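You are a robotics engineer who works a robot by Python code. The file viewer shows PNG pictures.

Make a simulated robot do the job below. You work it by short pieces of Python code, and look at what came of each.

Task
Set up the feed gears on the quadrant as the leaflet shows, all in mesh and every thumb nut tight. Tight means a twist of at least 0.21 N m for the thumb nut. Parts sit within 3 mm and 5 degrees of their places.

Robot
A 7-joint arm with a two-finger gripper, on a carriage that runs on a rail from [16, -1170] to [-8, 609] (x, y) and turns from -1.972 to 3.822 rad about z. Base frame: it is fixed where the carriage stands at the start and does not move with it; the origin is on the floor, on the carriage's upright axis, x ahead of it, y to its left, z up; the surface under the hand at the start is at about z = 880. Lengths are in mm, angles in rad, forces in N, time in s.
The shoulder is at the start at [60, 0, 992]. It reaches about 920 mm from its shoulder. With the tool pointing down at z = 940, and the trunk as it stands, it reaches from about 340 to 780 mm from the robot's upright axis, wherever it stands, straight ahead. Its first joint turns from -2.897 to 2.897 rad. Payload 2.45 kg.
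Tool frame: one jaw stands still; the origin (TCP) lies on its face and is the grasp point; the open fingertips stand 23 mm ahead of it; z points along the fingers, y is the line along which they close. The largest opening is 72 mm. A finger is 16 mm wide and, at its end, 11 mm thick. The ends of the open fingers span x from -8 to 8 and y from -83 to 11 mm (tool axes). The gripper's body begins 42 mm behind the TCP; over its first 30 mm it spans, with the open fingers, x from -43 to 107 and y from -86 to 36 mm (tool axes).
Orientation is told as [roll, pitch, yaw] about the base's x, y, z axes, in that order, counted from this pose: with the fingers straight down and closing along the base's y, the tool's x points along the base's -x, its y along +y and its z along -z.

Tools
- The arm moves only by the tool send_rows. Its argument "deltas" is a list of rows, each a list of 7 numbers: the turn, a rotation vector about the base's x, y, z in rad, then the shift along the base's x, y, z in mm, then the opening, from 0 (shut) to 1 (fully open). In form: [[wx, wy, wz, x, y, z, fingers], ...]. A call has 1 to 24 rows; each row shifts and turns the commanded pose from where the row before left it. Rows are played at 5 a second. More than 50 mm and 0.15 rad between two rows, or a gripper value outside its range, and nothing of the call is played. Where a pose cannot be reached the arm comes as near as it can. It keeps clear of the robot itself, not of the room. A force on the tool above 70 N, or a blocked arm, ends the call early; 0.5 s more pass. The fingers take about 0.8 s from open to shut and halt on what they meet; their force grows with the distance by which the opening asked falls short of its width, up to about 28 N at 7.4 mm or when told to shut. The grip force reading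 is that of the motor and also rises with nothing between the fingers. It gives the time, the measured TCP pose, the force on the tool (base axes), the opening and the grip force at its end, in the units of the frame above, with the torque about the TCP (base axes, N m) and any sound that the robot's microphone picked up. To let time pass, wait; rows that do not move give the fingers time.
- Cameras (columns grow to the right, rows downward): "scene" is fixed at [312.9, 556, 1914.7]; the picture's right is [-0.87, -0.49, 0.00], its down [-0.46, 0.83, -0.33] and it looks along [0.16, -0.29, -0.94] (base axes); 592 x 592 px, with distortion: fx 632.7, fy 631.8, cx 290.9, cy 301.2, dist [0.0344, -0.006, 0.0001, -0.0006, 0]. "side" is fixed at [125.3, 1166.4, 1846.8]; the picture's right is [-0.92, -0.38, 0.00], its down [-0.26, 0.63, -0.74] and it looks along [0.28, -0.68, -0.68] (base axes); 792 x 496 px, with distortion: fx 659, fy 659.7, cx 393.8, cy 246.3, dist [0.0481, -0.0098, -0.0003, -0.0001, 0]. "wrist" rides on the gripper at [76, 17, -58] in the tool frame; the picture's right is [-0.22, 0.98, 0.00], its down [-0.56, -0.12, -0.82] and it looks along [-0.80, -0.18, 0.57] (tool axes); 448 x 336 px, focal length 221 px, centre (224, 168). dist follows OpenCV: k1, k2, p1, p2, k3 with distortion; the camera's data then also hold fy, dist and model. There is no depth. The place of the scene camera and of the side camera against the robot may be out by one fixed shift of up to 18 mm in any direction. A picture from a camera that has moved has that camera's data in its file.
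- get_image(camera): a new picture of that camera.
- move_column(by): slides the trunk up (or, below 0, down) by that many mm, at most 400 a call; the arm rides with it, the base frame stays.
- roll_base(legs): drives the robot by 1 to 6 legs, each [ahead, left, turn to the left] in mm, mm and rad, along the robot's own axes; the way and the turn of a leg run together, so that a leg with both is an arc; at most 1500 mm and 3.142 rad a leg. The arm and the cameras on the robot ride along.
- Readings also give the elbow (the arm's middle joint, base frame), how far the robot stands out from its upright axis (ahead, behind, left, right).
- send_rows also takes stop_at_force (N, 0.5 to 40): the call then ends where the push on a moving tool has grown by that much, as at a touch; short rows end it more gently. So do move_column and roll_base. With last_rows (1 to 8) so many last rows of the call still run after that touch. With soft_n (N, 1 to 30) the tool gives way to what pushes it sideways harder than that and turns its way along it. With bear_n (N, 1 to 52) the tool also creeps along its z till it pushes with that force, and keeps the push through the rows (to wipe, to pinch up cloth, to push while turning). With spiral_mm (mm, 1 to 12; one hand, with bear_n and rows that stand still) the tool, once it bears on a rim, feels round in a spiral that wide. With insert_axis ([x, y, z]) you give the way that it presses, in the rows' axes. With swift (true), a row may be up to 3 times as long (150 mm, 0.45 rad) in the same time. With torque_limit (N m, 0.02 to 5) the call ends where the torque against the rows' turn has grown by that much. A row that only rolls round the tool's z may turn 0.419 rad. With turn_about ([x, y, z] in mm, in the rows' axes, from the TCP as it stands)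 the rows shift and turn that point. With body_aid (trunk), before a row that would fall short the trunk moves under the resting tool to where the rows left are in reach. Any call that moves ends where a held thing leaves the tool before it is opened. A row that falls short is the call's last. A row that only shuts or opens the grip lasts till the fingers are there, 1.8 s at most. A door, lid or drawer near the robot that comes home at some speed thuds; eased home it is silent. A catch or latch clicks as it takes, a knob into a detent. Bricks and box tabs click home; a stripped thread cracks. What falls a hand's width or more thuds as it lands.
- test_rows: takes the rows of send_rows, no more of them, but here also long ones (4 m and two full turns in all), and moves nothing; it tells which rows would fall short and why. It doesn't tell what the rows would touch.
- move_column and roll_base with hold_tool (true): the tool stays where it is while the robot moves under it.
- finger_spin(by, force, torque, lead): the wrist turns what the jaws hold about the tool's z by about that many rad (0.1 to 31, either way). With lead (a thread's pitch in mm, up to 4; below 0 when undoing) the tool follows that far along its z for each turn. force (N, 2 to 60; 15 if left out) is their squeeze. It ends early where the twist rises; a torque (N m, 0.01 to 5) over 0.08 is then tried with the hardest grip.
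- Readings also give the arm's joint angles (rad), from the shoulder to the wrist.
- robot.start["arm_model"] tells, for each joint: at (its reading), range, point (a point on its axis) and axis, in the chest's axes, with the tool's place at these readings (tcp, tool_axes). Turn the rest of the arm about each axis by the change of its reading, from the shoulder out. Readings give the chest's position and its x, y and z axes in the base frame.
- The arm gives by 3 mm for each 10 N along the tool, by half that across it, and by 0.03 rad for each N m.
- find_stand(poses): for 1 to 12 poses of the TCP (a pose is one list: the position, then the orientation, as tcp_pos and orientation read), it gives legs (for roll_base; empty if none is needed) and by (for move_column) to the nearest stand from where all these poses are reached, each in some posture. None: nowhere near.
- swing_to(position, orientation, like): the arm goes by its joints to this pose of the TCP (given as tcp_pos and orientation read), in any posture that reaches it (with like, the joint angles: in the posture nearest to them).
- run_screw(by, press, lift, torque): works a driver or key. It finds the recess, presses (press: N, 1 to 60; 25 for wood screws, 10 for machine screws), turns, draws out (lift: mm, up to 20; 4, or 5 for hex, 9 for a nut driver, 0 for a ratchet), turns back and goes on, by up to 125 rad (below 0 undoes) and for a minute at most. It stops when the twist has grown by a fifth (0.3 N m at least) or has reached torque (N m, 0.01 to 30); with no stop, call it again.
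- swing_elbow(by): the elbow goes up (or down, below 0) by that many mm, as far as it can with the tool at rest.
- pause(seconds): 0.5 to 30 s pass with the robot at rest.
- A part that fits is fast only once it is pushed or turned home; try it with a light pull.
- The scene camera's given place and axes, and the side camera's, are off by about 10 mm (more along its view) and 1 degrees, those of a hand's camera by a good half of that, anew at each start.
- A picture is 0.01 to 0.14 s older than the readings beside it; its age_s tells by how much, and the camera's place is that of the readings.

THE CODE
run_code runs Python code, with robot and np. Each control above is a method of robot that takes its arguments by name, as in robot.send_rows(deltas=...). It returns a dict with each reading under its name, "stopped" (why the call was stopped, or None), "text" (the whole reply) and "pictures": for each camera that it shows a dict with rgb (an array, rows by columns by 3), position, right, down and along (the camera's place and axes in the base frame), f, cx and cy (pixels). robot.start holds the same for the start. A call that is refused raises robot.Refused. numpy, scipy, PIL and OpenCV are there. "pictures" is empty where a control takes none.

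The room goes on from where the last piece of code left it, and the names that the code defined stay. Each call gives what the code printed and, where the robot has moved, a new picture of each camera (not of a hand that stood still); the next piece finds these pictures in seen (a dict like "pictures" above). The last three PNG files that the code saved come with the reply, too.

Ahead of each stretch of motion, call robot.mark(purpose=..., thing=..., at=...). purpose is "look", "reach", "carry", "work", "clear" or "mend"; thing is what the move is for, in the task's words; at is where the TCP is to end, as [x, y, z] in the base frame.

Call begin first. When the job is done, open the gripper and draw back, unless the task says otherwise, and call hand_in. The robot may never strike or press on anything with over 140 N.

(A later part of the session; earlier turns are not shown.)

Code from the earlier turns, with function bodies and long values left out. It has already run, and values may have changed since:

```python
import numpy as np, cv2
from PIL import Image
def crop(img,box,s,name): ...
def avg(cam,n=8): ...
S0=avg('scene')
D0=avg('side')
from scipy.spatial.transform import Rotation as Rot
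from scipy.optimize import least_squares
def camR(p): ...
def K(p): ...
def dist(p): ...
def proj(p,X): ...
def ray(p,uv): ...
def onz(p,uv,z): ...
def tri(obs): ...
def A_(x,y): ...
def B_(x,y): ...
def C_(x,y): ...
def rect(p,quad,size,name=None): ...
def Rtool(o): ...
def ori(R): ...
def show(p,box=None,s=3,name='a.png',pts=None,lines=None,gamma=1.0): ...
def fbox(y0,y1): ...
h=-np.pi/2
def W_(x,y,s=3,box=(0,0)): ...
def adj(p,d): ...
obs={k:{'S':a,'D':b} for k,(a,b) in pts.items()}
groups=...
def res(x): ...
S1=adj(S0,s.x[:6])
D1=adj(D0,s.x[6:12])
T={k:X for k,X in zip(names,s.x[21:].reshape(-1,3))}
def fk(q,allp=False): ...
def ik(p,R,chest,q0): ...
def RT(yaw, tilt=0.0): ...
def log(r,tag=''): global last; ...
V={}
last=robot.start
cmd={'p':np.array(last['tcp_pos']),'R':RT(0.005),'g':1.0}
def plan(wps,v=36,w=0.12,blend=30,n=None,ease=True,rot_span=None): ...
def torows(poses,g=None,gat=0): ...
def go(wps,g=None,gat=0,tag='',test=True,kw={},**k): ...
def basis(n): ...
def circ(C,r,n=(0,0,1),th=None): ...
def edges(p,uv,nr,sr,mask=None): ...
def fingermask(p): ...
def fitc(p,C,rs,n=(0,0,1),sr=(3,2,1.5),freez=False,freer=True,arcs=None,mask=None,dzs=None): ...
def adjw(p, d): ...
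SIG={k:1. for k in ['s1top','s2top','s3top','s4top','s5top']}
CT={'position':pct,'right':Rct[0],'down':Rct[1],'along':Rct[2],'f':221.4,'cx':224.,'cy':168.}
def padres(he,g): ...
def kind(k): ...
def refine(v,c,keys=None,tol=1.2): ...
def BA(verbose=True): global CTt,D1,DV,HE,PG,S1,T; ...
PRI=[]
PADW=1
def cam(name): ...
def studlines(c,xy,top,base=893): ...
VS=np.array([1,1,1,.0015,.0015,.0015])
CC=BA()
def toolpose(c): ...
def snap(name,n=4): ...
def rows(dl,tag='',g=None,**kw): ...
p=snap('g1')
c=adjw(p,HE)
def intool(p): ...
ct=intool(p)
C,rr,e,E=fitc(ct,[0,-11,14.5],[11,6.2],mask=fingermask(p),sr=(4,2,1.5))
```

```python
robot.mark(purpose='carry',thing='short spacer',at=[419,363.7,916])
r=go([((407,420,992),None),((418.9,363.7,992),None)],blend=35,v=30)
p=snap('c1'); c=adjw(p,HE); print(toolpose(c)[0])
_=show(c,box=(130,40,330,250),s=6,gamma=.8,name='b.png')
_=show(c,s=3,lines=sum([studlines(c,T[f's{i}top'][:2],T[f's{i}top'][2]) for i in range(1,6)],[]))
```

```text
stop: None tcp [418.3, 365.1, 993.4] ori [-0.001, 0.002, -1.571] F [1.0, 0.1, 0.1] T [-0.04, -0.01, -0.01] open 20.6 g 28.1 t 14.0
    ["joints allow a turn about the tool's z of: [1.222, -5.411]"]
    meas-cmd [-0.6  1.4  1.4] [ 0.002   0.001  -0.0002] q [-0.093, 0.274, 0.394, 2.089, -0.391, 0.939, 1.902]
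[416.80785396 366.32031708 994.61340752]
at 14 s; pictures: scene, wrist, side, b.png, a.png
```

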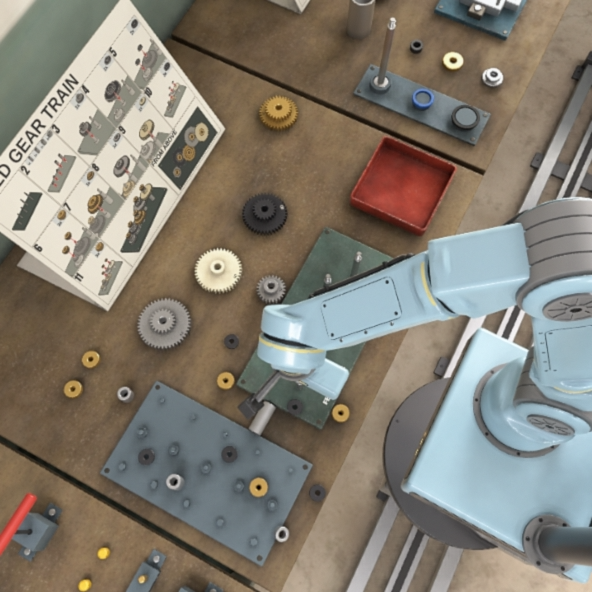

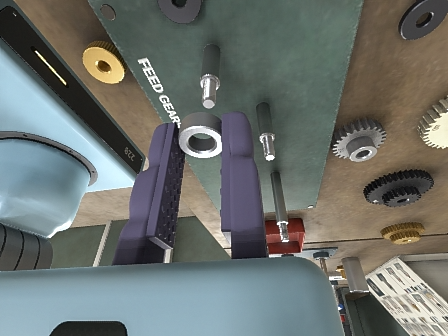

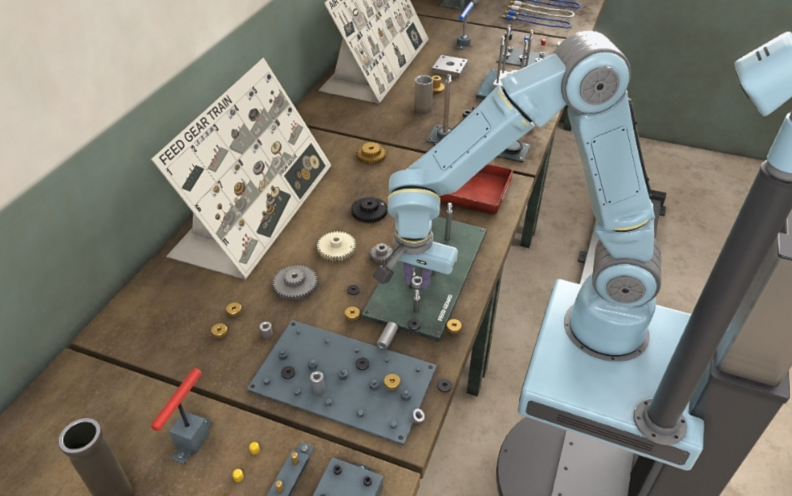

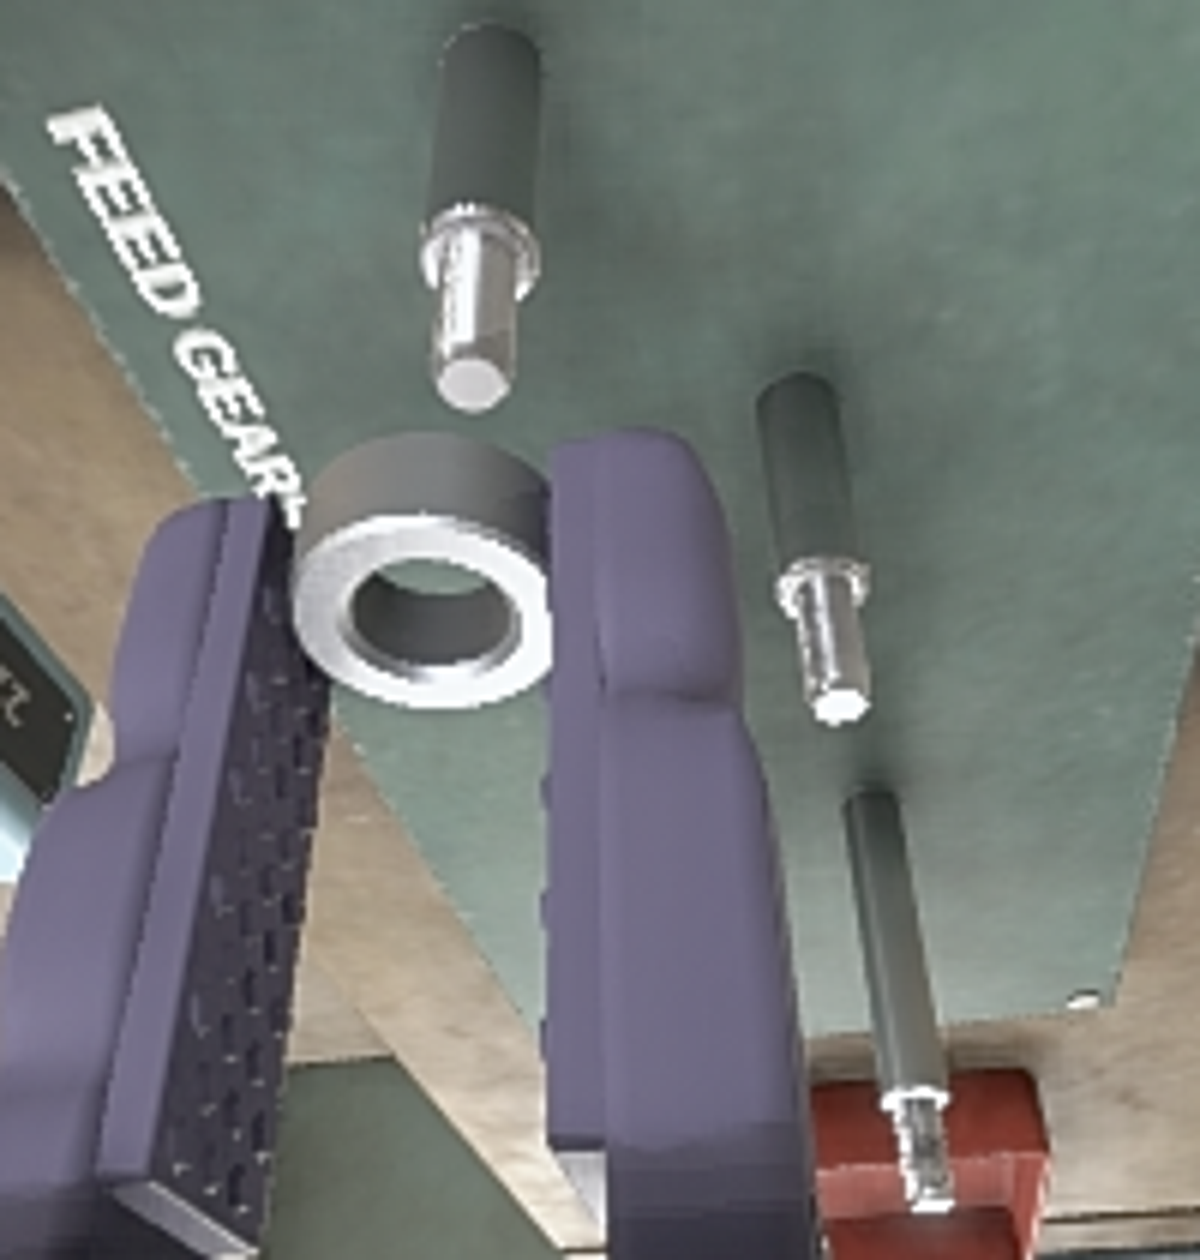

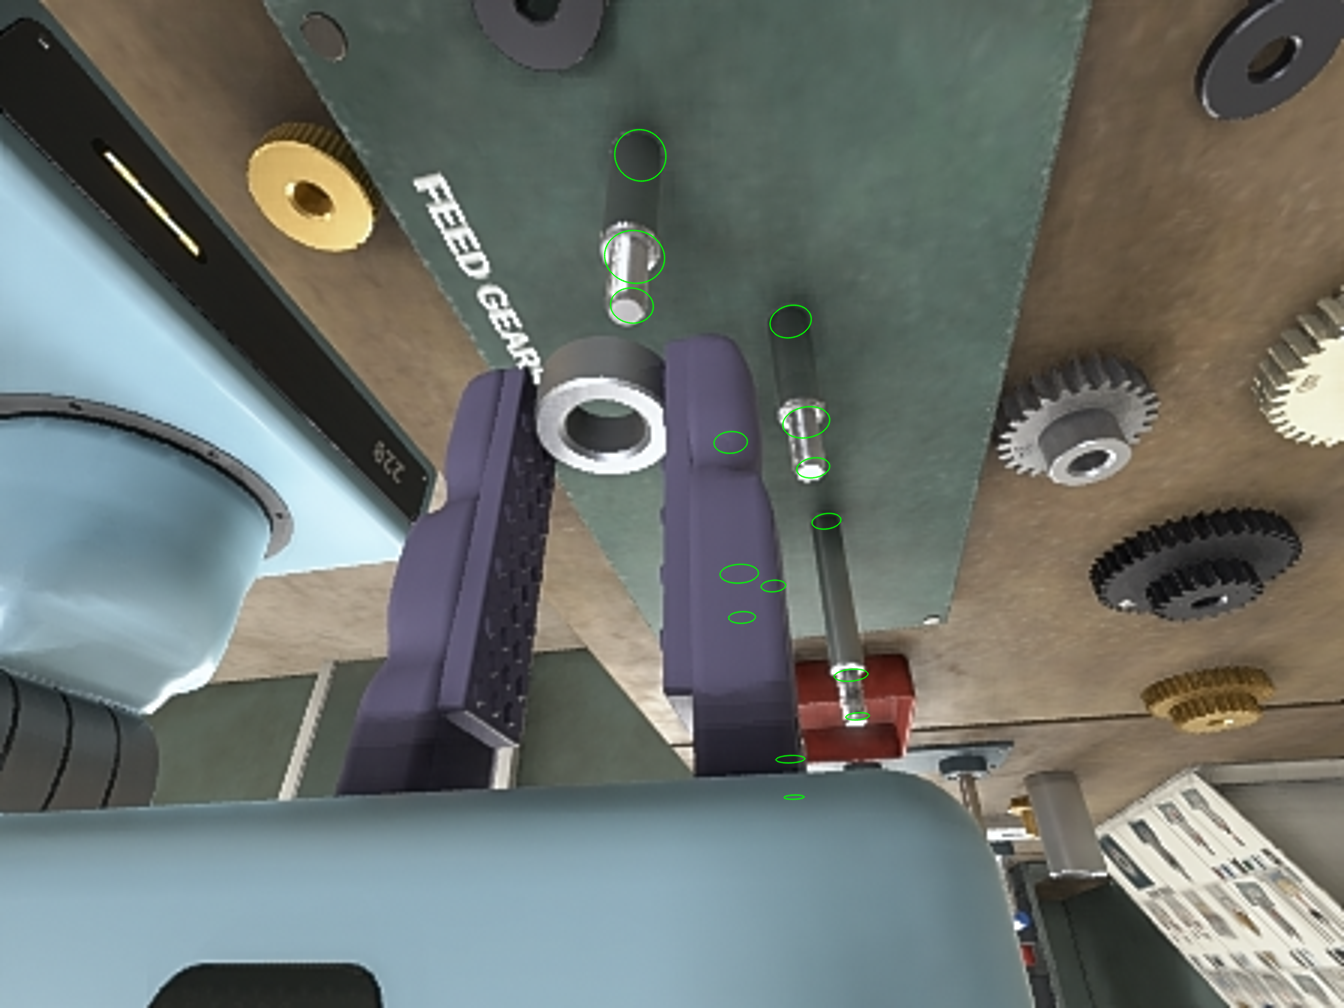

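```python
def fitstud(c,xy,zb,z0,z1,r=6.,base=True,mask=None,sr=(3,2,1.2),freer=False):
    """vertical cylinder: silhouettes between z0 and z1, near foot arc at zb"""
    xy=np.array(xy,float)
    def model(xy,r):
        d=c['position'][:2]-xy;L=np.linalg.norm(d);a0=np.arctan2(d[1],d[0]);da=np.arccos(r/L)
        U=[];N=[]
        zs=np.linspace(z0,z1,14)
        for sg in (1,-1):
            q=xy+r*np.array([np.cos(a0+sg*da),np.sin(a0+sg*da)]);X=np.c_[np.tile(q,(len(zs),1)),zs];u=proj(c,X);U.append(u);N.append(proj(c,X+[0,0,.1])-u)
        if base:
            th=a0+np.linspace(-1.1,1.1,18);u=proj(c,circ([*xy,zb],r,th=th));U.append(u);N.append(proj(c,circ([*xy,zb],r,th=th+.01))-u)
        U=np.concatenate(U);N=np.concatenate(N);N=np.c_[N[:,1],-N[:,0]];return U,N/np.linalg.norm(N,axis=1)[:,None]
    for s_ in sr:
        U,N=model(xy,r);e,ok,_=edges(c,U,N,s_,mask)
        s=least_squares(lambda x:np.r_[((model(xy+x[:2],r+x[2]*freer)[0]-e)*N).sum(1)[ok],x*.02],np.zeros(3),loss='cauchy',f_scale=.3);xy=xy+s.x[:2];r=r+s.x[2]*freer
    return xy,r,float(np.median(np.abs(s.fun[:-3]))),e[ok]
c=cam('c1');m=fingermask(c);EE=[]
for i in (1,2,4):
    xy,rr,e,E=fitstud(c,T[f's{i}top'][:2],892.3,897,T[f's{i}top'][2]-22,mask=m,freer=True);EE+=list(E);print(i,xy,rr,e); T[f's{i}b']=np.r_[xy,892.3]; obs.setdefault(f's{i}b',{})['c1']=proj(c,T[f's{i}b'])[0]
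for k,u in dict(s1top=(473,385),s2top=(841,703),s4top=(932,1204)).items(): obs[k]['c1']=W_(*u,6,(130,40))
for k,u in dict(q2=(324,37),nutD=(310,199),wA=(1275,56),wB=(539,7),gsmall=(1085,461),gblack=(1209,602),gbrass=(1221,722),q4=(933,620)).items(): obs[k]['c1']=W_(*u)
print(refine('c1',c,tol=1.5))
_=show(c,box=(180,30,310,250),s=6,pts=EE,name='a.png')
for v,ids in (('h1',(2,4)),('roll',(4,5)),('h2',(2,))):
    c=CC[v];m=fingermask(c)
    for i in ids:
        xy,rr,e,E=fitstud(c,T[f's{i}top'][:2],892.3,897,T[f's{i}top'][2]-22,mask=m,freer=True);print(v,i,xy,rr,e); T[f's{i}b']=np.r_[xy,892.3]; obs.setdefault(f's{i}b',{})[v]=proj(c,T[f's{i}b'])[0]
```

```text
1 [407.06041083 362.88256191] 5.767410186335869 0.16536827766891948
2 [438.37027222 306.25433361] 5.721768897702286 0.13962127279046574
4 [445.55426825 195.08665152] 5.956837558576775 0.1507802576903339
{'nutD': (array([0.81, 0.16]), array([14.1,  4.3]), 0.17), 'wA': (array([-1.15,  1.14]), array([13.1,  4.3]), 0.12), 'wB': (array([-0.65, -2.76]), array([12.3,  4.5]), 0.33), 'gblack': (array([-1.09,  0.09]), array([5.7]), 0.11), 'gsmall': (array([1.44, 0.08]), array([5.9]), 0.11), 'q2': (array([ 0.06, -0.65]), array([4.1]), 0.16), 'q4': (array([-0.48,  0.45]), array([3.7]), 0.11), 'gbrass': (array([-0.71,  0.13]), array([7.5]), 0.22)}
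h1 2 [439.08680693 306.7611826 ] 5.7421588033852835 0.11092010799412794
h1 4 [446.16292722 196.85934304] 5.836893355554417 0.08492190268602191
roll 4 [447.364217   197.97782699] 6.009717564185044 0.15270759752786356
roll 5 [419.39429453 143.89389042] 5.910813363225452 0.13395363304402547
h2 2 [439.0459002  306.72920421] 5.889793715677315 0.10978967754141336
at 14 s; pictures: a.png
```

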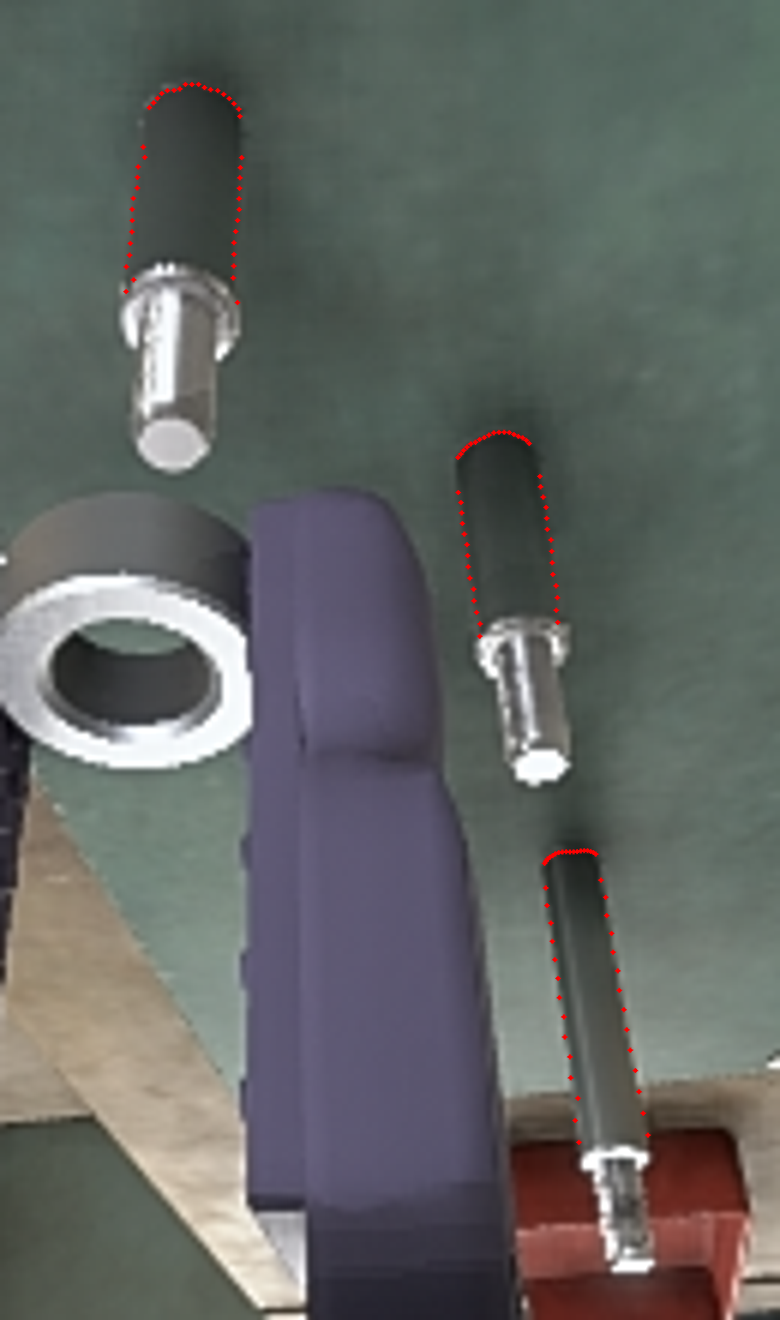

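```python
obs['wB'].pop('c1'); obs['wA']['c1']=obs['wA']['c1']+[-1.15,1.14]
obs['gbrass'].pop('h1');obs['gbrass'].pop('c1')
for v,k in (('t1',0),('g1',0)):
    c=cam(v)
    for k in ('q1','b2','gsmall','wB'): obs[k][v]=proj(c,T[k])[0]
    o=refine(v,c,keys=['q1','b2','gsmall','wB'],tol=0);print(o)
def BA(verbose=True):
    global S1,D1,HE,T,DV,CTt,PG
    names=[k for k in obs if len(obs[k])>1 or k[-1]=='b']; views=sorted({v for k in names for v in obs[k]}-{'S','D'})
    X0=np.array([T[k] for k in names]); nv=len(views); o=25+6*nv
    idx={v:[i for i,k in enumerate(names) if v in obs[k]] for v in views+['S','D']}
    U={v:np.array([obs[names[i]][v] for i in idx[v]]) for v in idx}
    sg={v:np.array([SIG.get((names[i],v),SIG.get(names[i],.25)) for i in idx[v]])[:,None] for v in idx}
    def cams(x):
        c={'S':adj(S0,x[:6]),'D':adj(D0,x[6:12])}
        for i,v in enumerate(views): c[v]=adj(adjw(V[v],x[12:18]),x[25+6*i:31+6*i])
        return c
    def res(x):
        c=cams(x);X=x[o:].reshape(-1,3);sh=x[18:21]
        r=[((proj(c[v],X[idx[v]])-U[v])/sg[v]).ravel() for v in idx]
        r+=[(x[0:3]-sh)/7,x[3:6]/.012,(x[6:9]-sh)/7,x[9:12]/.012,x[12:15]/4,x[15:18]/.007,sh/10,(x[25:o].reshape(-1,6)/VS).ravel()]
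        r+=[padres(x[12:18],x[21:25]+[7.5,-31,.7,22.7])*PADW,[x[24]/.4]]
        for g in groups:
            z=np.array([X[names.index(k),2] for k in g if k in names]); r.append((z-z.mean())/.15)
        for i in range(1,6):
            if f's{i}b' in names: 
                r.append((X[names.index(f's{i}b'),:2]-X[names.index(f's{i}top'),:2])/.05); r.append([(X[names.index(f's{i}b'),2]-X[names.index('q1'),2]+.5)/.4])
        for k,j,val,sd in PRI: r.append([(X[names.index(k),j]-val)/sd])
        return np.concatenate(r)
    s=least_squares(res,np.r_[np.zeros(o),X0.ravel()],x_scale=np.r_[[1,1,1,.001,.001,.001]*3,np.ones(7),[1,1,1,.001,.001,.001]*nv,np.ones(X0.size)],loss='soft_l1')
    c=cams(s.x);S1,D1=c['S'],c['D'];HE=s.x[12:18];DV={v:s.x[25+6*i:31+6*i] for i,v in enumerate(views)};CTt=adjw(CT,HE);PG=s.x[21:25]+[7.5,-31,.7,22.7]
    for k,X in zip(names,s.x[o:].reshape(-1,3)): T[k]=X
    cov=np.linalg.inv(s.jac.T@s.jac)
    print('cost',s.cost,'n',len(s.fun),'HE',HE.round(4),'sd',np.sqrt(np.diag(cov))[12:18].round(4),'pad',PG.round(2),'cam in tool',CTt['position'].round(2))
    for v in views:
        p,R=toolpose(c[v]); print(v,DV[v].round(4),'vis-read',(p-V[v]['tcp']).round(2),Rot.from_matrix(R@V[v]['Rt'].T).as_rotvec().round(4),'vis-cmd',(p-V[v]['cp']).round(2) if 'cp' in V[v] else '')
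    if verbose:
        for k in names: 
            if verbose is True or k[0] in verbose: print(k,T[k].round(1),{v:round(float(np.linalg.norm(proj(c[v],T[k])[0]-u)),1) for v,u in obs[k].items()})
    return c
for v in ('t1','g1'):
    for k in ('q1','b2','gsmall','wB'): obs[k].pop(v)
groups.append(['s1b','s2b','s3b','s4b','s5b']); groups.append(['s1top','s2top'])
SIG.update({('s1top','c1'):.25,('s2top','c1'):.3,('s4top','c1'):.4,('s2top','h1'):.5,('s4top','h1'):.5})
CC=BA('sq')
tp,tR=toolpose(CC['c1']); ct=intool(V['c1'])
for z in (13,13.5,14):
    C,rr,e,E=fitc(ct,[0,-11,z],[10.6,6.9],mask=fingermask(ct),sr=(2,1.5,1),dzs=[0.4,0],arcs=[(-90,270),(-60,60)]); print(C,rr,e, tp+tR@C-T['s1top'])
```

```text
{'q1': (array([-1.66,  0.91]), array([4.4]), 0.23), 'b2': (array([-0.01,  0.17]), array([3.9]), 0.19), 'gsmall': (array([-1.54,  0.54]), array([4.5]), 0.12), 'wB': (array([-0.95,  0.93]), array([12.4,  4.6]), 0.08)}
{'q1': (array([1.27, 0.86]), array([4.5]), 0.24), 'b2': (array([ 1.01, -0.31]), array([3.9]), 0.22), 'gsmall': (array([ 0.58, -0.57]), array([6.2]), 0.21), 'wB': (array([1.09, 1.  ]), array([12.6,  4.7]), 0.1)}
cost 47.7257944446108 n 377 HE [-1.8437 -1.7287  3.7503  0.0043  0.0036 -0.0018] sd [0.2554 0.4142 0.6409 0.0014 0.002  0.0016] pad [  7.35 -31.68   0.83  22.68] cam in tool [ 73.61  16.22 -55.48]
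c1 [ 0.3943 -0.5226 -0.8451  0.0014  0.0005  0.0011] vis-read [-1.05  0.76  0.27] [-0.0001 -0.0007 -0.0005] vis-cmd [-1.65  2.16  1.67]
h1 [ 0.0584  0.1393 -0.5775  0.0002 -0.0004 -0.0009] vis-read [-0.25  0.21 -0.32] [-0.0005 -0.0004 -0.0012] vis-cmd [-0.25  0.51  1.58]
h2 [ 0.022  -0.5361  0.4004 -0.0001  0.0001  0.0004] vis-read [-0.93  0.93 -0.73] [-0.0008 -0.0007 -0.0019] vis-cmd [-0.93 -0.07 -0.83]
roll [-1.5619  0.8074  0.5137 -0.0002 -0.0001  0.0007] vis-read [-1.52  1.32  0.99] [-0.0006 -0.0003 -0.0002] vis-cmd 
start [ 0.3979  0.1287  0.2474 -0.0006 -0.0004 -0.0005] vis-read [ 0.42 -0.15 -0.45] [-0.0003  0.0005  0.0007] vis-cmd 
sp3 [653.8 514.1 903.3] {'S': 0.1, 'D': 0.0, 'roll': 0.1}
sp4 [504.8 592.7 922.5] {'S': 0.2, 'D': 0.2}
sp1 [393.2 423.8 887.8] {'S': 0.1, 'D': 0.1, 'h1': 0.0, 'h2': 0.0}
sp2 [322.  579.6 892.1] {'S': 0.2, 'D': 0.3}
q1 [494.5 403.2 893.4] {'S': 0.1, 'D': 0.4, 'roll': 0.2, 'h1': 0.3, 'h2': 0.1}
q2 [352.4 401.  893.4] {'S': 0.6, 'D': 0.5, 'h1': 0.7, 'c1': 0.1}
q3 [356.7  88.7 893.4] {'S': 0.1, 'D': 0.2}
q4 [498.9  90.6 893.4] {'S': 0.5, 'D': 0.2, 'start': 0.2, 'roll': 0.1, 'h1': 0.2, 'h2': 0.3, 'c1': 0.2}
s1top [407.8 363.3 948.7] {'S': 0.5, 'D': 0.4, 'c1': 0.1}
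s2top [438.8 307.6 948.6] {'S': 0.2, 'D': 0.3, 'roll': 0.7, 'h1': 0.2, 'c1': 0.1}
s3top [413.7 257.1 962.2] {'S': 0.3, 'D': 0.4, 'roll': 0.2}
s4top [446.1 198.  976.4] {'S': 0.4, 'D': 0.3, 'roll': 0.6, 'h1': 0.6, 'c1': 0.3}
s5top [418.9 144.2 989.7] {'S': 0.3, 'D': 0.3, 'roll': 0.4}
scr [ 588.4 -216.4  886. ] {'S': 0.1, 'start': 0.1, 'roll': 0.2}
s1b [407.8 363.3 892.9] {'c1': 0.1}
s2b [438.8 307.6 892.9] {'c1': 0.1, 'h1': 0.1, 'h2': 0.0}
s4b [446.1 198.  892.9] {'c1': 0.1, 'h1': 0.1, 'roll': 0.5}
s5b [418.9 144.2 892.9] {'roll': 0.0}
[ -0.18444441 -10.79835897  13.        ] [10.55063273  7.5693467 ] 0.11815097034775794 [-1.33489238  2.40907494 31.95874562]
[ -0.10084161 -10.60800135  13.5       ] [11.12935715  6.91898336] 0.21665521635927906 [-1.14462819  2.49351199 31.45885025]
[ -0.63215444 -10.80150169  14.        ] [11.20963848  6.96683329] 0.21732305245890204 [-1.33863647  1.96329331 30.95788655]
at 14 s; pictures: none, as the robot has not moved
```

```python
ZP=892.9
STUD={i:T[f's{i}top'][:2].copy() for i in range(1,6)}
STOP={1:948.7,2:948.7,3:962.6,4:976.5,5:990.4}
def f_cyl(xy,r,z0,z1,n=14):
    def f(c):
        d=c['position'][:2]-xy;L=np.linalg.norm(d);a0=np.arctan2(d[1],d[0]);da=np.arccos(r/L);zs=np.linspace(z0,z1,n)
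        X=np.concatenate([np.c_[np.tile(xy+r*np.array([np.cos(a0+sg*da),np.sin(a0+sg*da)]),(n,1)),zs] for sg in(1,-1)]);return X,np.tile([0,0,1.],(2*n,1))
    return f
def f_arc(C,r,a=-np.pi,b=np.pi,n=30):
    C=np.array(C,float)
    def f(c):
        d=c['position']-C;th=np.arctan2(d[1],d[0])+np.linspace(a,b,n,endpoint=False)+(b-a)/n/2
        return circ(C,r,th=th),np.c_[-np.sin(th),np.cos(th),0*th]
    return f
def f_line(A,B,n=30):
    A=np.array(A,float);B=np.array(B,float)
    return lambda c:(np.linspace(A,B,n),np.tile((B-A)/np.linalg.norm(B-A),(n,1)))
def f_stud(i,z0=None):
    if z0 is None: return [f_cyl(STUD[i],5.8,ZP+4,STOP[i]-22),f_arc([*STUD[i],ZP],5.8,-1.1,1.1,18)]
    return [f_cyl(STUD[i],5.8,z0,STOP[i]-21)]
def hullmask(ct,X,grow=3):
    m=np.zeros(ct['rgb'].shape[:2],np.uint8);cv2.fillConvexPoly(m,cv2.convexHull(proj(ct,X).round().astype(np.int32)),1)
    return cv2.dilate(m,np.ones((2*grow+1,2*grow+1),np.uint8))>0
def locate(name,feats,held=None,sr=(4,2.5,1.5,1.2),showit='a.png',box=None,s=3):
    p=V[name];c0=adjw(p,HE);m=fingermask(p)
    if held is not None: m=m|hullmask(intool(p),held)
    # prior: mean of camera data and pose reading
    tp,tR=toolpose(c0); x0=np.r_[(p['tcp']-tp)*.5,0,0,0]; x=x0.copy()
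    XT=[f(c0) for f in feats];X=np.concatenate([a for a,b in XT]);Tg=np.concatenate([b for a,b in XT])
    front=(X-c0['position'])@c0['along']>15;X=X[front];Tg=Tg[front]
    for s_ in sr:
        c=adj(c0,x);U=proj(c,X);N=proj(c,X+.1*Tg)-U;N=np.c_[N[:,1],-N[:,0]];N/=np.linalg.norm(N,axis=1)[:,None]
        e,ok,_=edges(c,U,N,s_,m)
        def f(x):
            r=((proj(adj(c0,x),X[ok])-e[ok])*N[ok]).sum(1)/.35
            return np.r_[np.sign(r)*np.sqrt(np.log1p(r*r))*.5,(x-x0)/[.8,.8,.8,.0012,.0012,.0012]]
        so=least_squares(f,x,x_scale=[1,1,1,.001,.001,.001]);x=so.x
    c=adj(c0,x);tp,tR=toolpose(c);r=((proj(c,X[ok])-e[ok])*N[ok]).sum(1)
    sd=np.sqrt(np.diag(np.linalg.inv(so.jac.T@so.jac)))
    print(name,'tool',tp.round(2),'sd',sd[:3].round(2),'vis-read',(tp-p['tcp']).round(2),'vis-cmd',(tp-p['cp']).round(2),'rot',Rot.from_matrix(tR@p['cR'].T).as_rotvec().round(4),'n',ok.sum(),'med',np.median(np.abs(r)).round(2))
    if showit: show(c,pts=proj(c,X[ok]),name=showit,box=box,s=s,gamma=.8)
    CC[name]=c
    return c,tp,tR
def cylpts(C,r,hh): return np.r_[circ(C,r),circ(np.array(C)+[0,0,hh],r)]
def f_flat(k,r): return f_arc(T[k],r,n=40)
r=go([((419.7,362.4,975),None)],v=10)
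snap('c2')
Hs=np.array([-.3,-10.7,13.5])
c,tp,tR=locate('c2',f_stud(1)+f_stud(2)+f_stud(4)+[f_flat('nutD',14),f_flat('q2',4.1),f_flat('wA',13),f_flat('wA',4.2),f_flat('gsmall',5.9)],held=cylpts(Hs,11,9.5))
print((tp+tR@Hs)[:2]-STUD[1])
```

```text
stop: None tcp [419.1, 360.9, 976.5] ori [-0.001, 0.002, -1.571] F [-0.2, -0.2, -0.3] T [0.03, 0.0, 0.0] open 20.6 g 27.2 t 15.0
    ["joints allow a turn about the tool's z of: [1.222, -5.585]"]
    meas-cmd [-0.6 -1.5  1.5] [ 0.002   0.001  -0.0002] q [-0.099, 0.3, 0.382, 2.117, -0.391, 0.874, 1.932]
c2 tool [417.87 362.99 976.02] sd [0.18 0.14 0.13] vis-read [-1.23  2.09 -0.48] vis-cmd [-1.83  0.59  1.02] rot [ 0.0019  0.0014 -0.0017] n 296 med 0.17
[-0.63155532 -0.56629987]
at 15 s; pictures: scene, wrist, side, a.png
```

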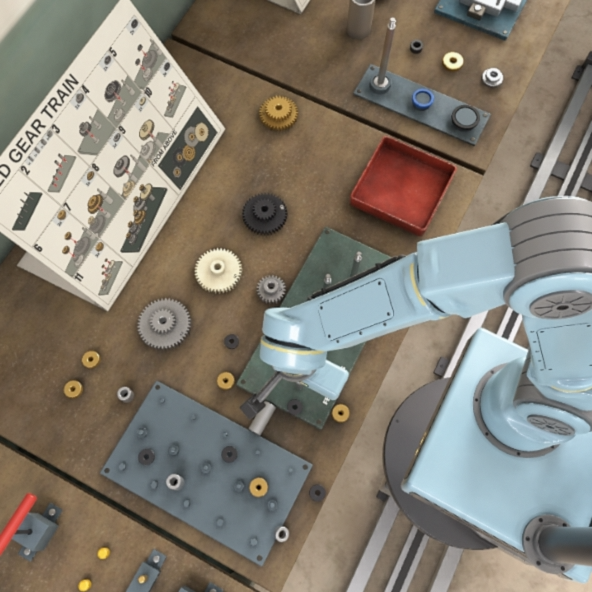

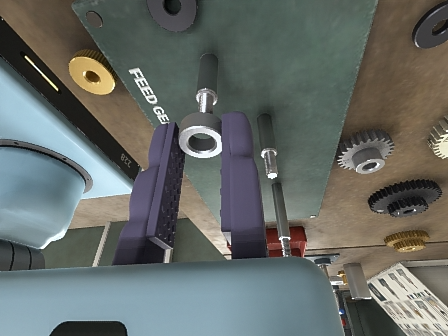

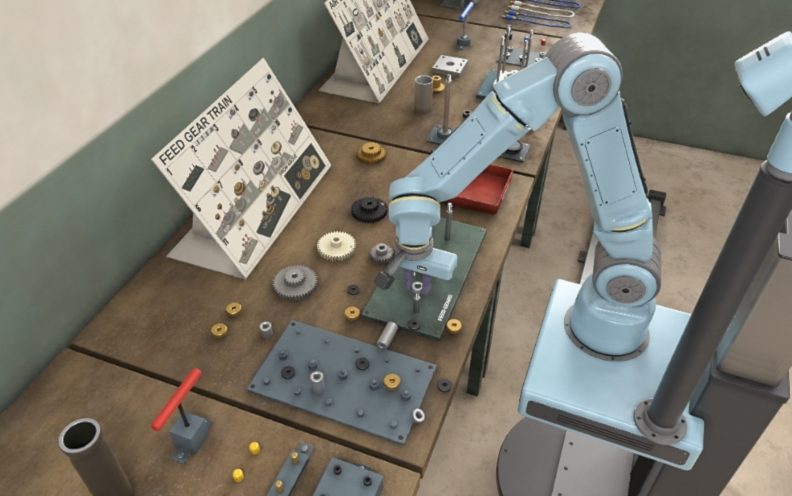

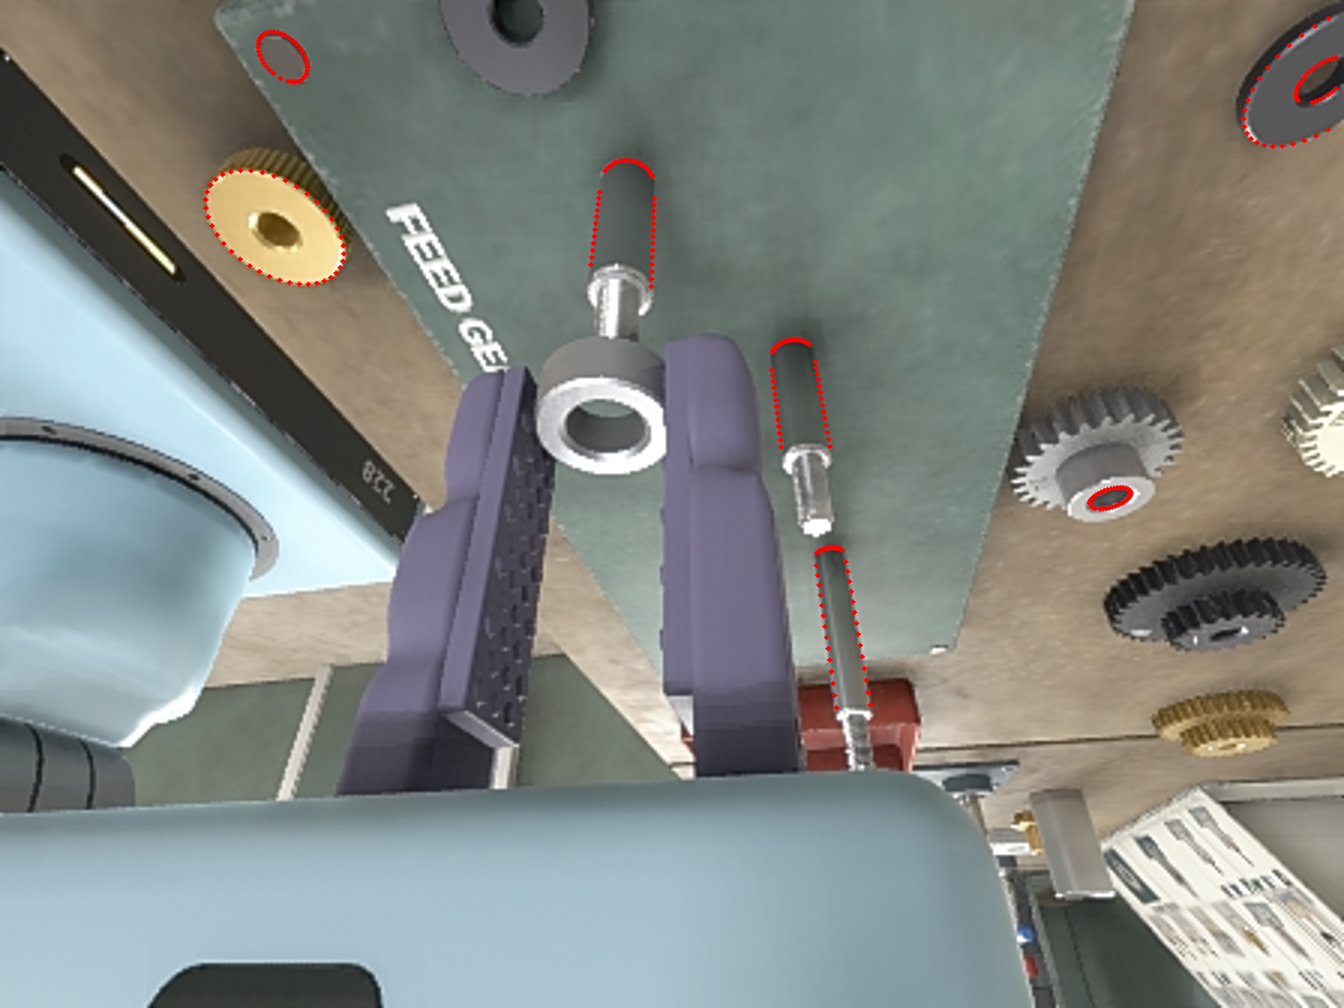

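```python
def rows(dl,tag='',g=None,**kw):
    gg=cmd['g'] if g is None else g/72
    R_=[[float(x) for x in (list(d) if len(d)>=6 else [0,0,0,*d])] for d in dl]
    R_=[d if len(d)==7 else d+[gg] for d in R_]
    r=log(robot.send_rows(deltas=R_,**kw),tag)
    import re
    m=re.search(r'row (\d+)',r['stopped'] or ''); n=int(m.group(1)) if m else len(R_)
    cmd['g']=R_[n-1][6]
    for d in R_[:n]: cmd['p']=cmd['p']+d[3:6]; cmd['R']=Rot.from_rotvec(d[:3]).as_matrix()@cmd['R']
    if r['stopped'] and np.any(R_[n-1][3:6]):
        u=np.array(R_[n-1][3:6]);u/=np.linalg.norm(u); cmd['p']=cmd['p']+u*((np.array(r['tcp_pos'])-cmd['p'])@u)
    if kw.get('bear_n') or kw.get('soft_n'): cmd['p']=np.array(r['tcp_pos'])
    print('    cmd',cmd['p'].round(1),'meas-cmd',(np.array(r['tcp_pos'])-cmd['p']).round(1))
    return r
def log(r,tag=''):
    global last
    last=r
    print(tag,'stop:',(r['stopped'] or 'None')[:110],'| tcp',r['tcp_pos'],'ori',r['orientation'],'F',r['contact_force'],'T',r['ft_torque'],'open',r['opening'],'g',r['grasp_force'],'t',r['clock'])
    extra=[l for l in r['text'].split('\n') if l.split(':')[0] not in robot.start and not l.startswith('joints allow') and l!=r['stopped']]
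    if extra: print('   ',extra)
    return r
def down(D,lead=(0,0),slow=4,fast=5.):
    n=max(1,int(np.ceil((D-slow)/fast))); st=(D-slow)/n
    return [(lead[0],lead[1],-st)]+[(0,0,-st)]*(n-1)+[(0,0,-1.)]*int(slow)
r=rows(down(63,(.6,.5),slow=6),stop_at_force=6)
snap('p1')
_=show(V['p1'],box=(120,40,330,270),s=4,gamma=.8)
```

```text
stop: stopped in row 16: the force on the tool changed by as much as was asked; the commanded pose now lies on the r | tcp [420.1, 362.8, 916.7] ori [-0.003, 0.0, -1.571] F [-2.4, -1.5, 0.7] T [-0.09, 0.04, 0.01] open 20.6 g 27.6 t 18.8
    cmd [420.3 362.9 916.7] meas-cmd [-0.2 -0.1  0. ]
at 19 s; pictures: scene, wrist, side, a.png
```

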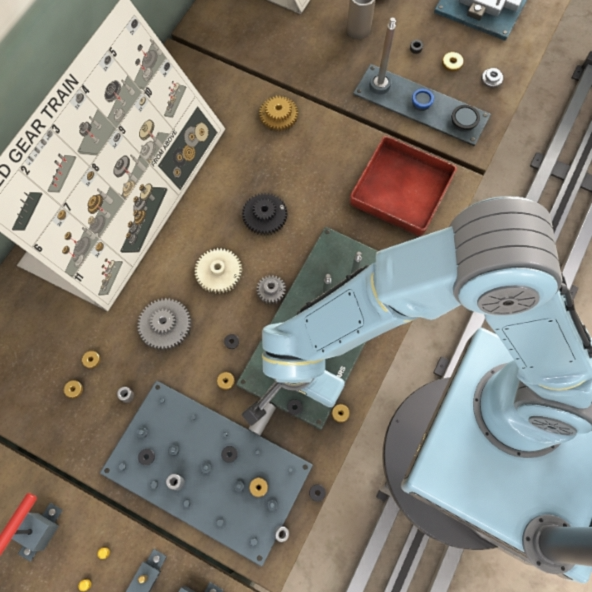

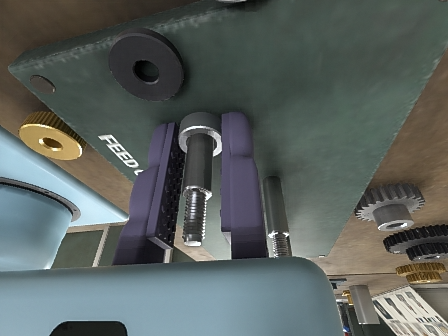

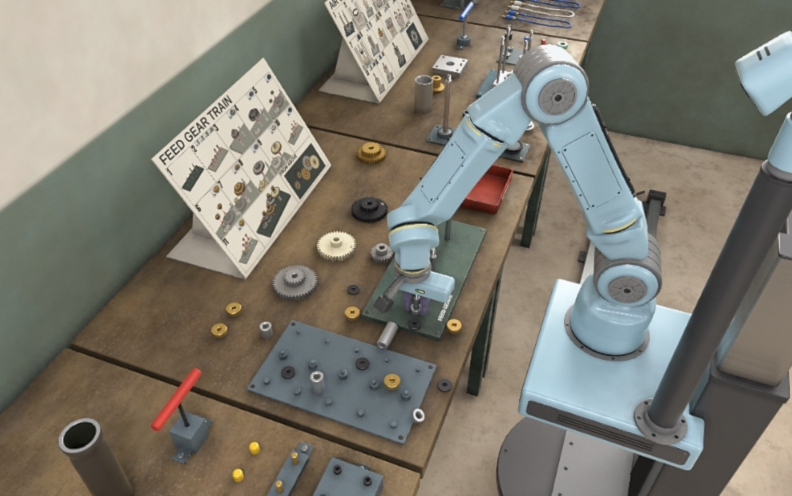

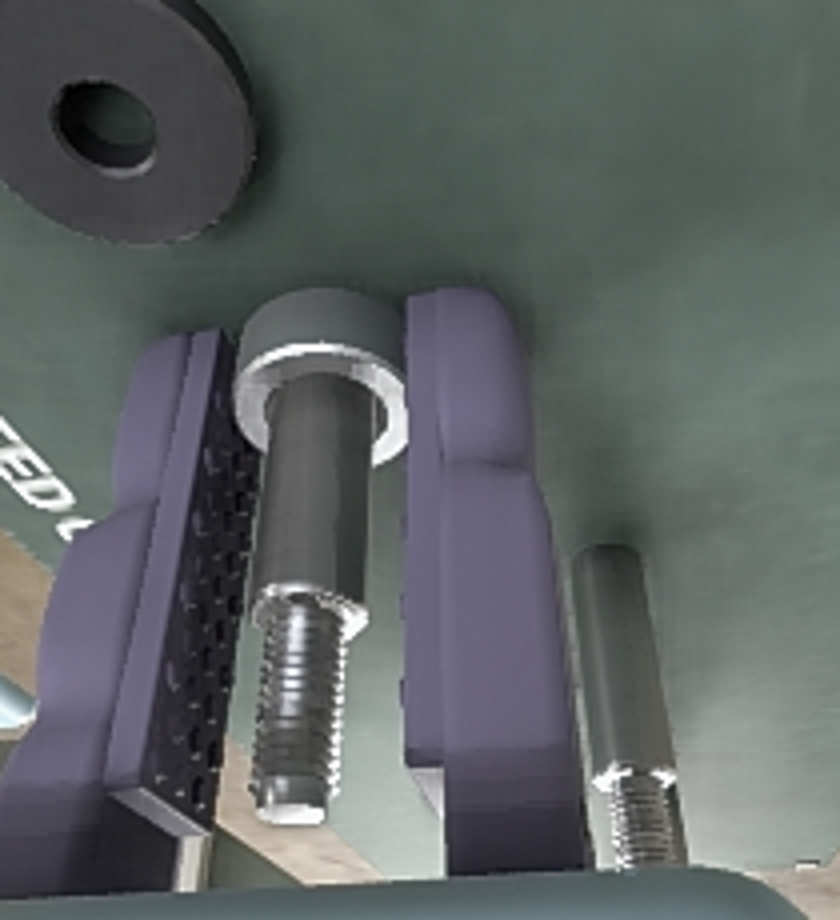

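```python
ct=intool(V['p1'])
def zon(c,uv,xy):
    d=ray(c,uv)[0];o=c['position'];t=((np.array(xy)-o[:2])@d[:2])/(d[:2]@d[:2]);return (o+t*d)[2]
dn=(ct['position'][:2]-Hs[:2]);dn/=np.linalg.norm(dn)
for nm,u,rr in (('spacer bottom',(318,288),11),('spacer top',(315,352),10.4),('shoulder low edge',(310,586),6),('tip far',(290,826),-3),('tip near',(290,803),3)):
    print(nm,zon(ct,W_(*u,4,(120,40)),Hs[:2]+rr*dn).round(1))
def fit_tilt(cams,C,n,rs,dzs,masks=None,sr=(2,1.5,1)):
    C=np.array(C,float);n=np.array(n,float)
    for s_ in sr:
        E=[]
        for i,c in enumerate(cams):
            for r,dz in zip(rs,dzs):
                th=np.linspace(0,2*np.pi,48,endpoint=False);nn=n/np.linalg.norm(n);uv=proj(c,circ(C+dz*nn,r,n,th));tg=proj(c,circ(C+dz*nn,r,n,th+.01))-uv;nr=np.c_[tg[:,1],-tg[:,0]];nr/=np.linalg.norm(nr,axis=1)[:,None]
                e,ok,_=edges(c,uv,nr,s_,None if masks is None else masks[i]);E.append((c,r,dz,th[ok],e[ok],nr[ok]))
        def f(x):
            m=n+[x[3],x[4],0];m/=np.linalg.norm(m)
            return np.concatenate([((proj(c,circ(C+x[:3]+dz*m,r,m,th))-e)*nr).sum(1) for c,r,dz,th,e,nr in E]+[x*.05])
        s=least_squares(f,np.zeros(5),loss='cauchy',f_scale=.3);C=C+s.x[:3];n=n+[s.x[3],s.x[4],0];n/=np.linalg.norm(n)
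    return C,n,np.median(np.abs(s.fun))
C2,n2,e=fit_tilt([S1,D1],T['sp2'],[-.35,0,.94],[11,6.3],[0,0]);print(C2,n2,e,np.degrees(np.arccos(n2[2])))
ims=[]
for c in (S1,D1):
    u=proj(c,C2)[0]; ims.append(show(c,box=(round(u[0])-20,round(u[1])-20,round(u[0])+20,round(u[1])+20),s=14,name=None,lines=[proj(c,circ(C2,11,n2)),proj(c,circ(C2-9.5*n2,11,n2))]))
Image.fromarray(np.hstack(ims)).save('a.png')
```

```text
spacer bottom 22.7
spacer top 13.3
shoulder low edge -13.0
tip far -32.6
tip near -32.4
[321.81578485 579.92996331 892.60661415] [-0.51093258 -0.002531    0.85961706] 0.09133670596373455 30.72638642888925
at 19 s; pictures: a.png
```

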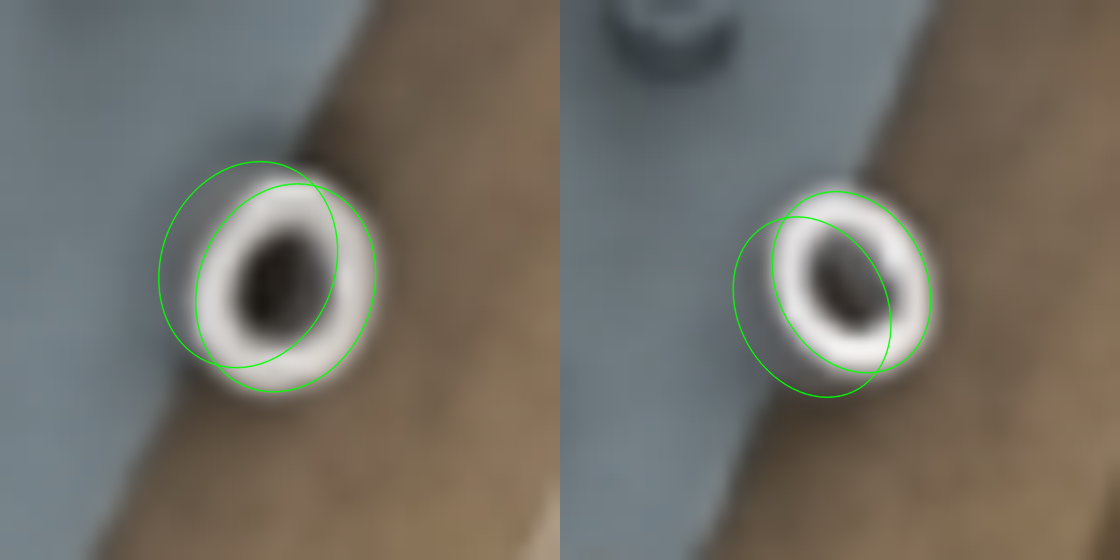

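```python
def go(wps,g=None,gat=0,tag='',test=True,kw={},pre=None,post=None,**k):
    """pre: 7-rows played first (e.g. release)"""
    keep={a:np.copy(b) for a,b in cmd.items()}
    pre=[list(map(float,x)) for x in (pre or [])]
    for d in pre: cmd['p']=cmd['p']+d[3:6]; cmd['R']=Rot.from_rotvec(d[:3]).as_matrix()@cmd['R']; cmd['g']=d[6]
    poses=plan(wps,**k); rws=pre+torows(poses,g,gat)
    rws+=[[0.]*6+[rws[-1][6]]]*(post or 0)
    cmd.update(keep); cmd['g']=float(cmd['g'])
    assert len(rws)<=24,len(rws)
    if test:
        t=robot.test_rows(deltas=rws)['text']
        if test=='only': print(len(rws),t); return
        if 'every row is in reach' not in t: raise Exception(t)
    r=rows(rws,tag,**kw); print('    q',r['joint angles'],'trunk',r['trunk travel left (down, up)'])
    return r
def rel(g,back=1.5):
    """release rows: open, then ease the fixed jaw off"""
    return [[0,0,0,0,0,0,g/72],[0,0,0,*(cmd['R'][:,1]*back+[0,0,1.]),g/72]]
robot.mark(purpose='clear',thing='short spacer',at=[421.5,363,918])
r=rows(rel(34))
B2=C2-9.5*n2; G2=B2+24.5*n2+[0,12.7,0]; R2=RT(0,-np.arccos(n2[2])); print(G2,R2[:,2],n2)
robot.mark(purpose='reach',thing='second short spacer',at=G2.round(1).tolist())
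r=go([((421.8,366,975),None),((330,540,985),Rot.from_matrix(RT(-.25,-.42)).as_matrix()),(G2+35*n2,R2)],blend=40)
snap('h3'); c=cam('h3')
_=show(c,s=3,lines=[proj(c,circ(C2,11,n2)),proj(c,circ(B2,11,n2))])
```

```text
stop: None | tcp [421.5, 362.0, 917.5] ori [-0.003, 0.0, -1.571] F [0.0, 1.2, 0.5] T [0.01, 0.02, -0.03] open 34.2 g 0.1 t 19.7
    cmd [421.8 362.9 917.7] meas-cmd [-0.3 -0.9 -0.2]
[314.1517961  592.59199838 905.50087005] [ 0.51093885  0.         -0.85961706] [-0.51093258 -0.002531    0.85961706]
 stop: None | tcp [294.6, 593.1, 936.1] ori [0.001, -0.534, 0.0] F [-0.1, 0.5, 0.2] T [0.0, 0.0, 0.01] open 34.2 g 0.1 t 23.8
    cmd [296.3 592.5 935.6] meas-cmd [-1.7  0.6  0.5]
    q [-0.84, 0.485, 0.471, 2.114, -1.412, 0.929, 1.95] trunk [-476.0, 114.0]
at 24 s; pictures: scene, wrist, side, a.png
```

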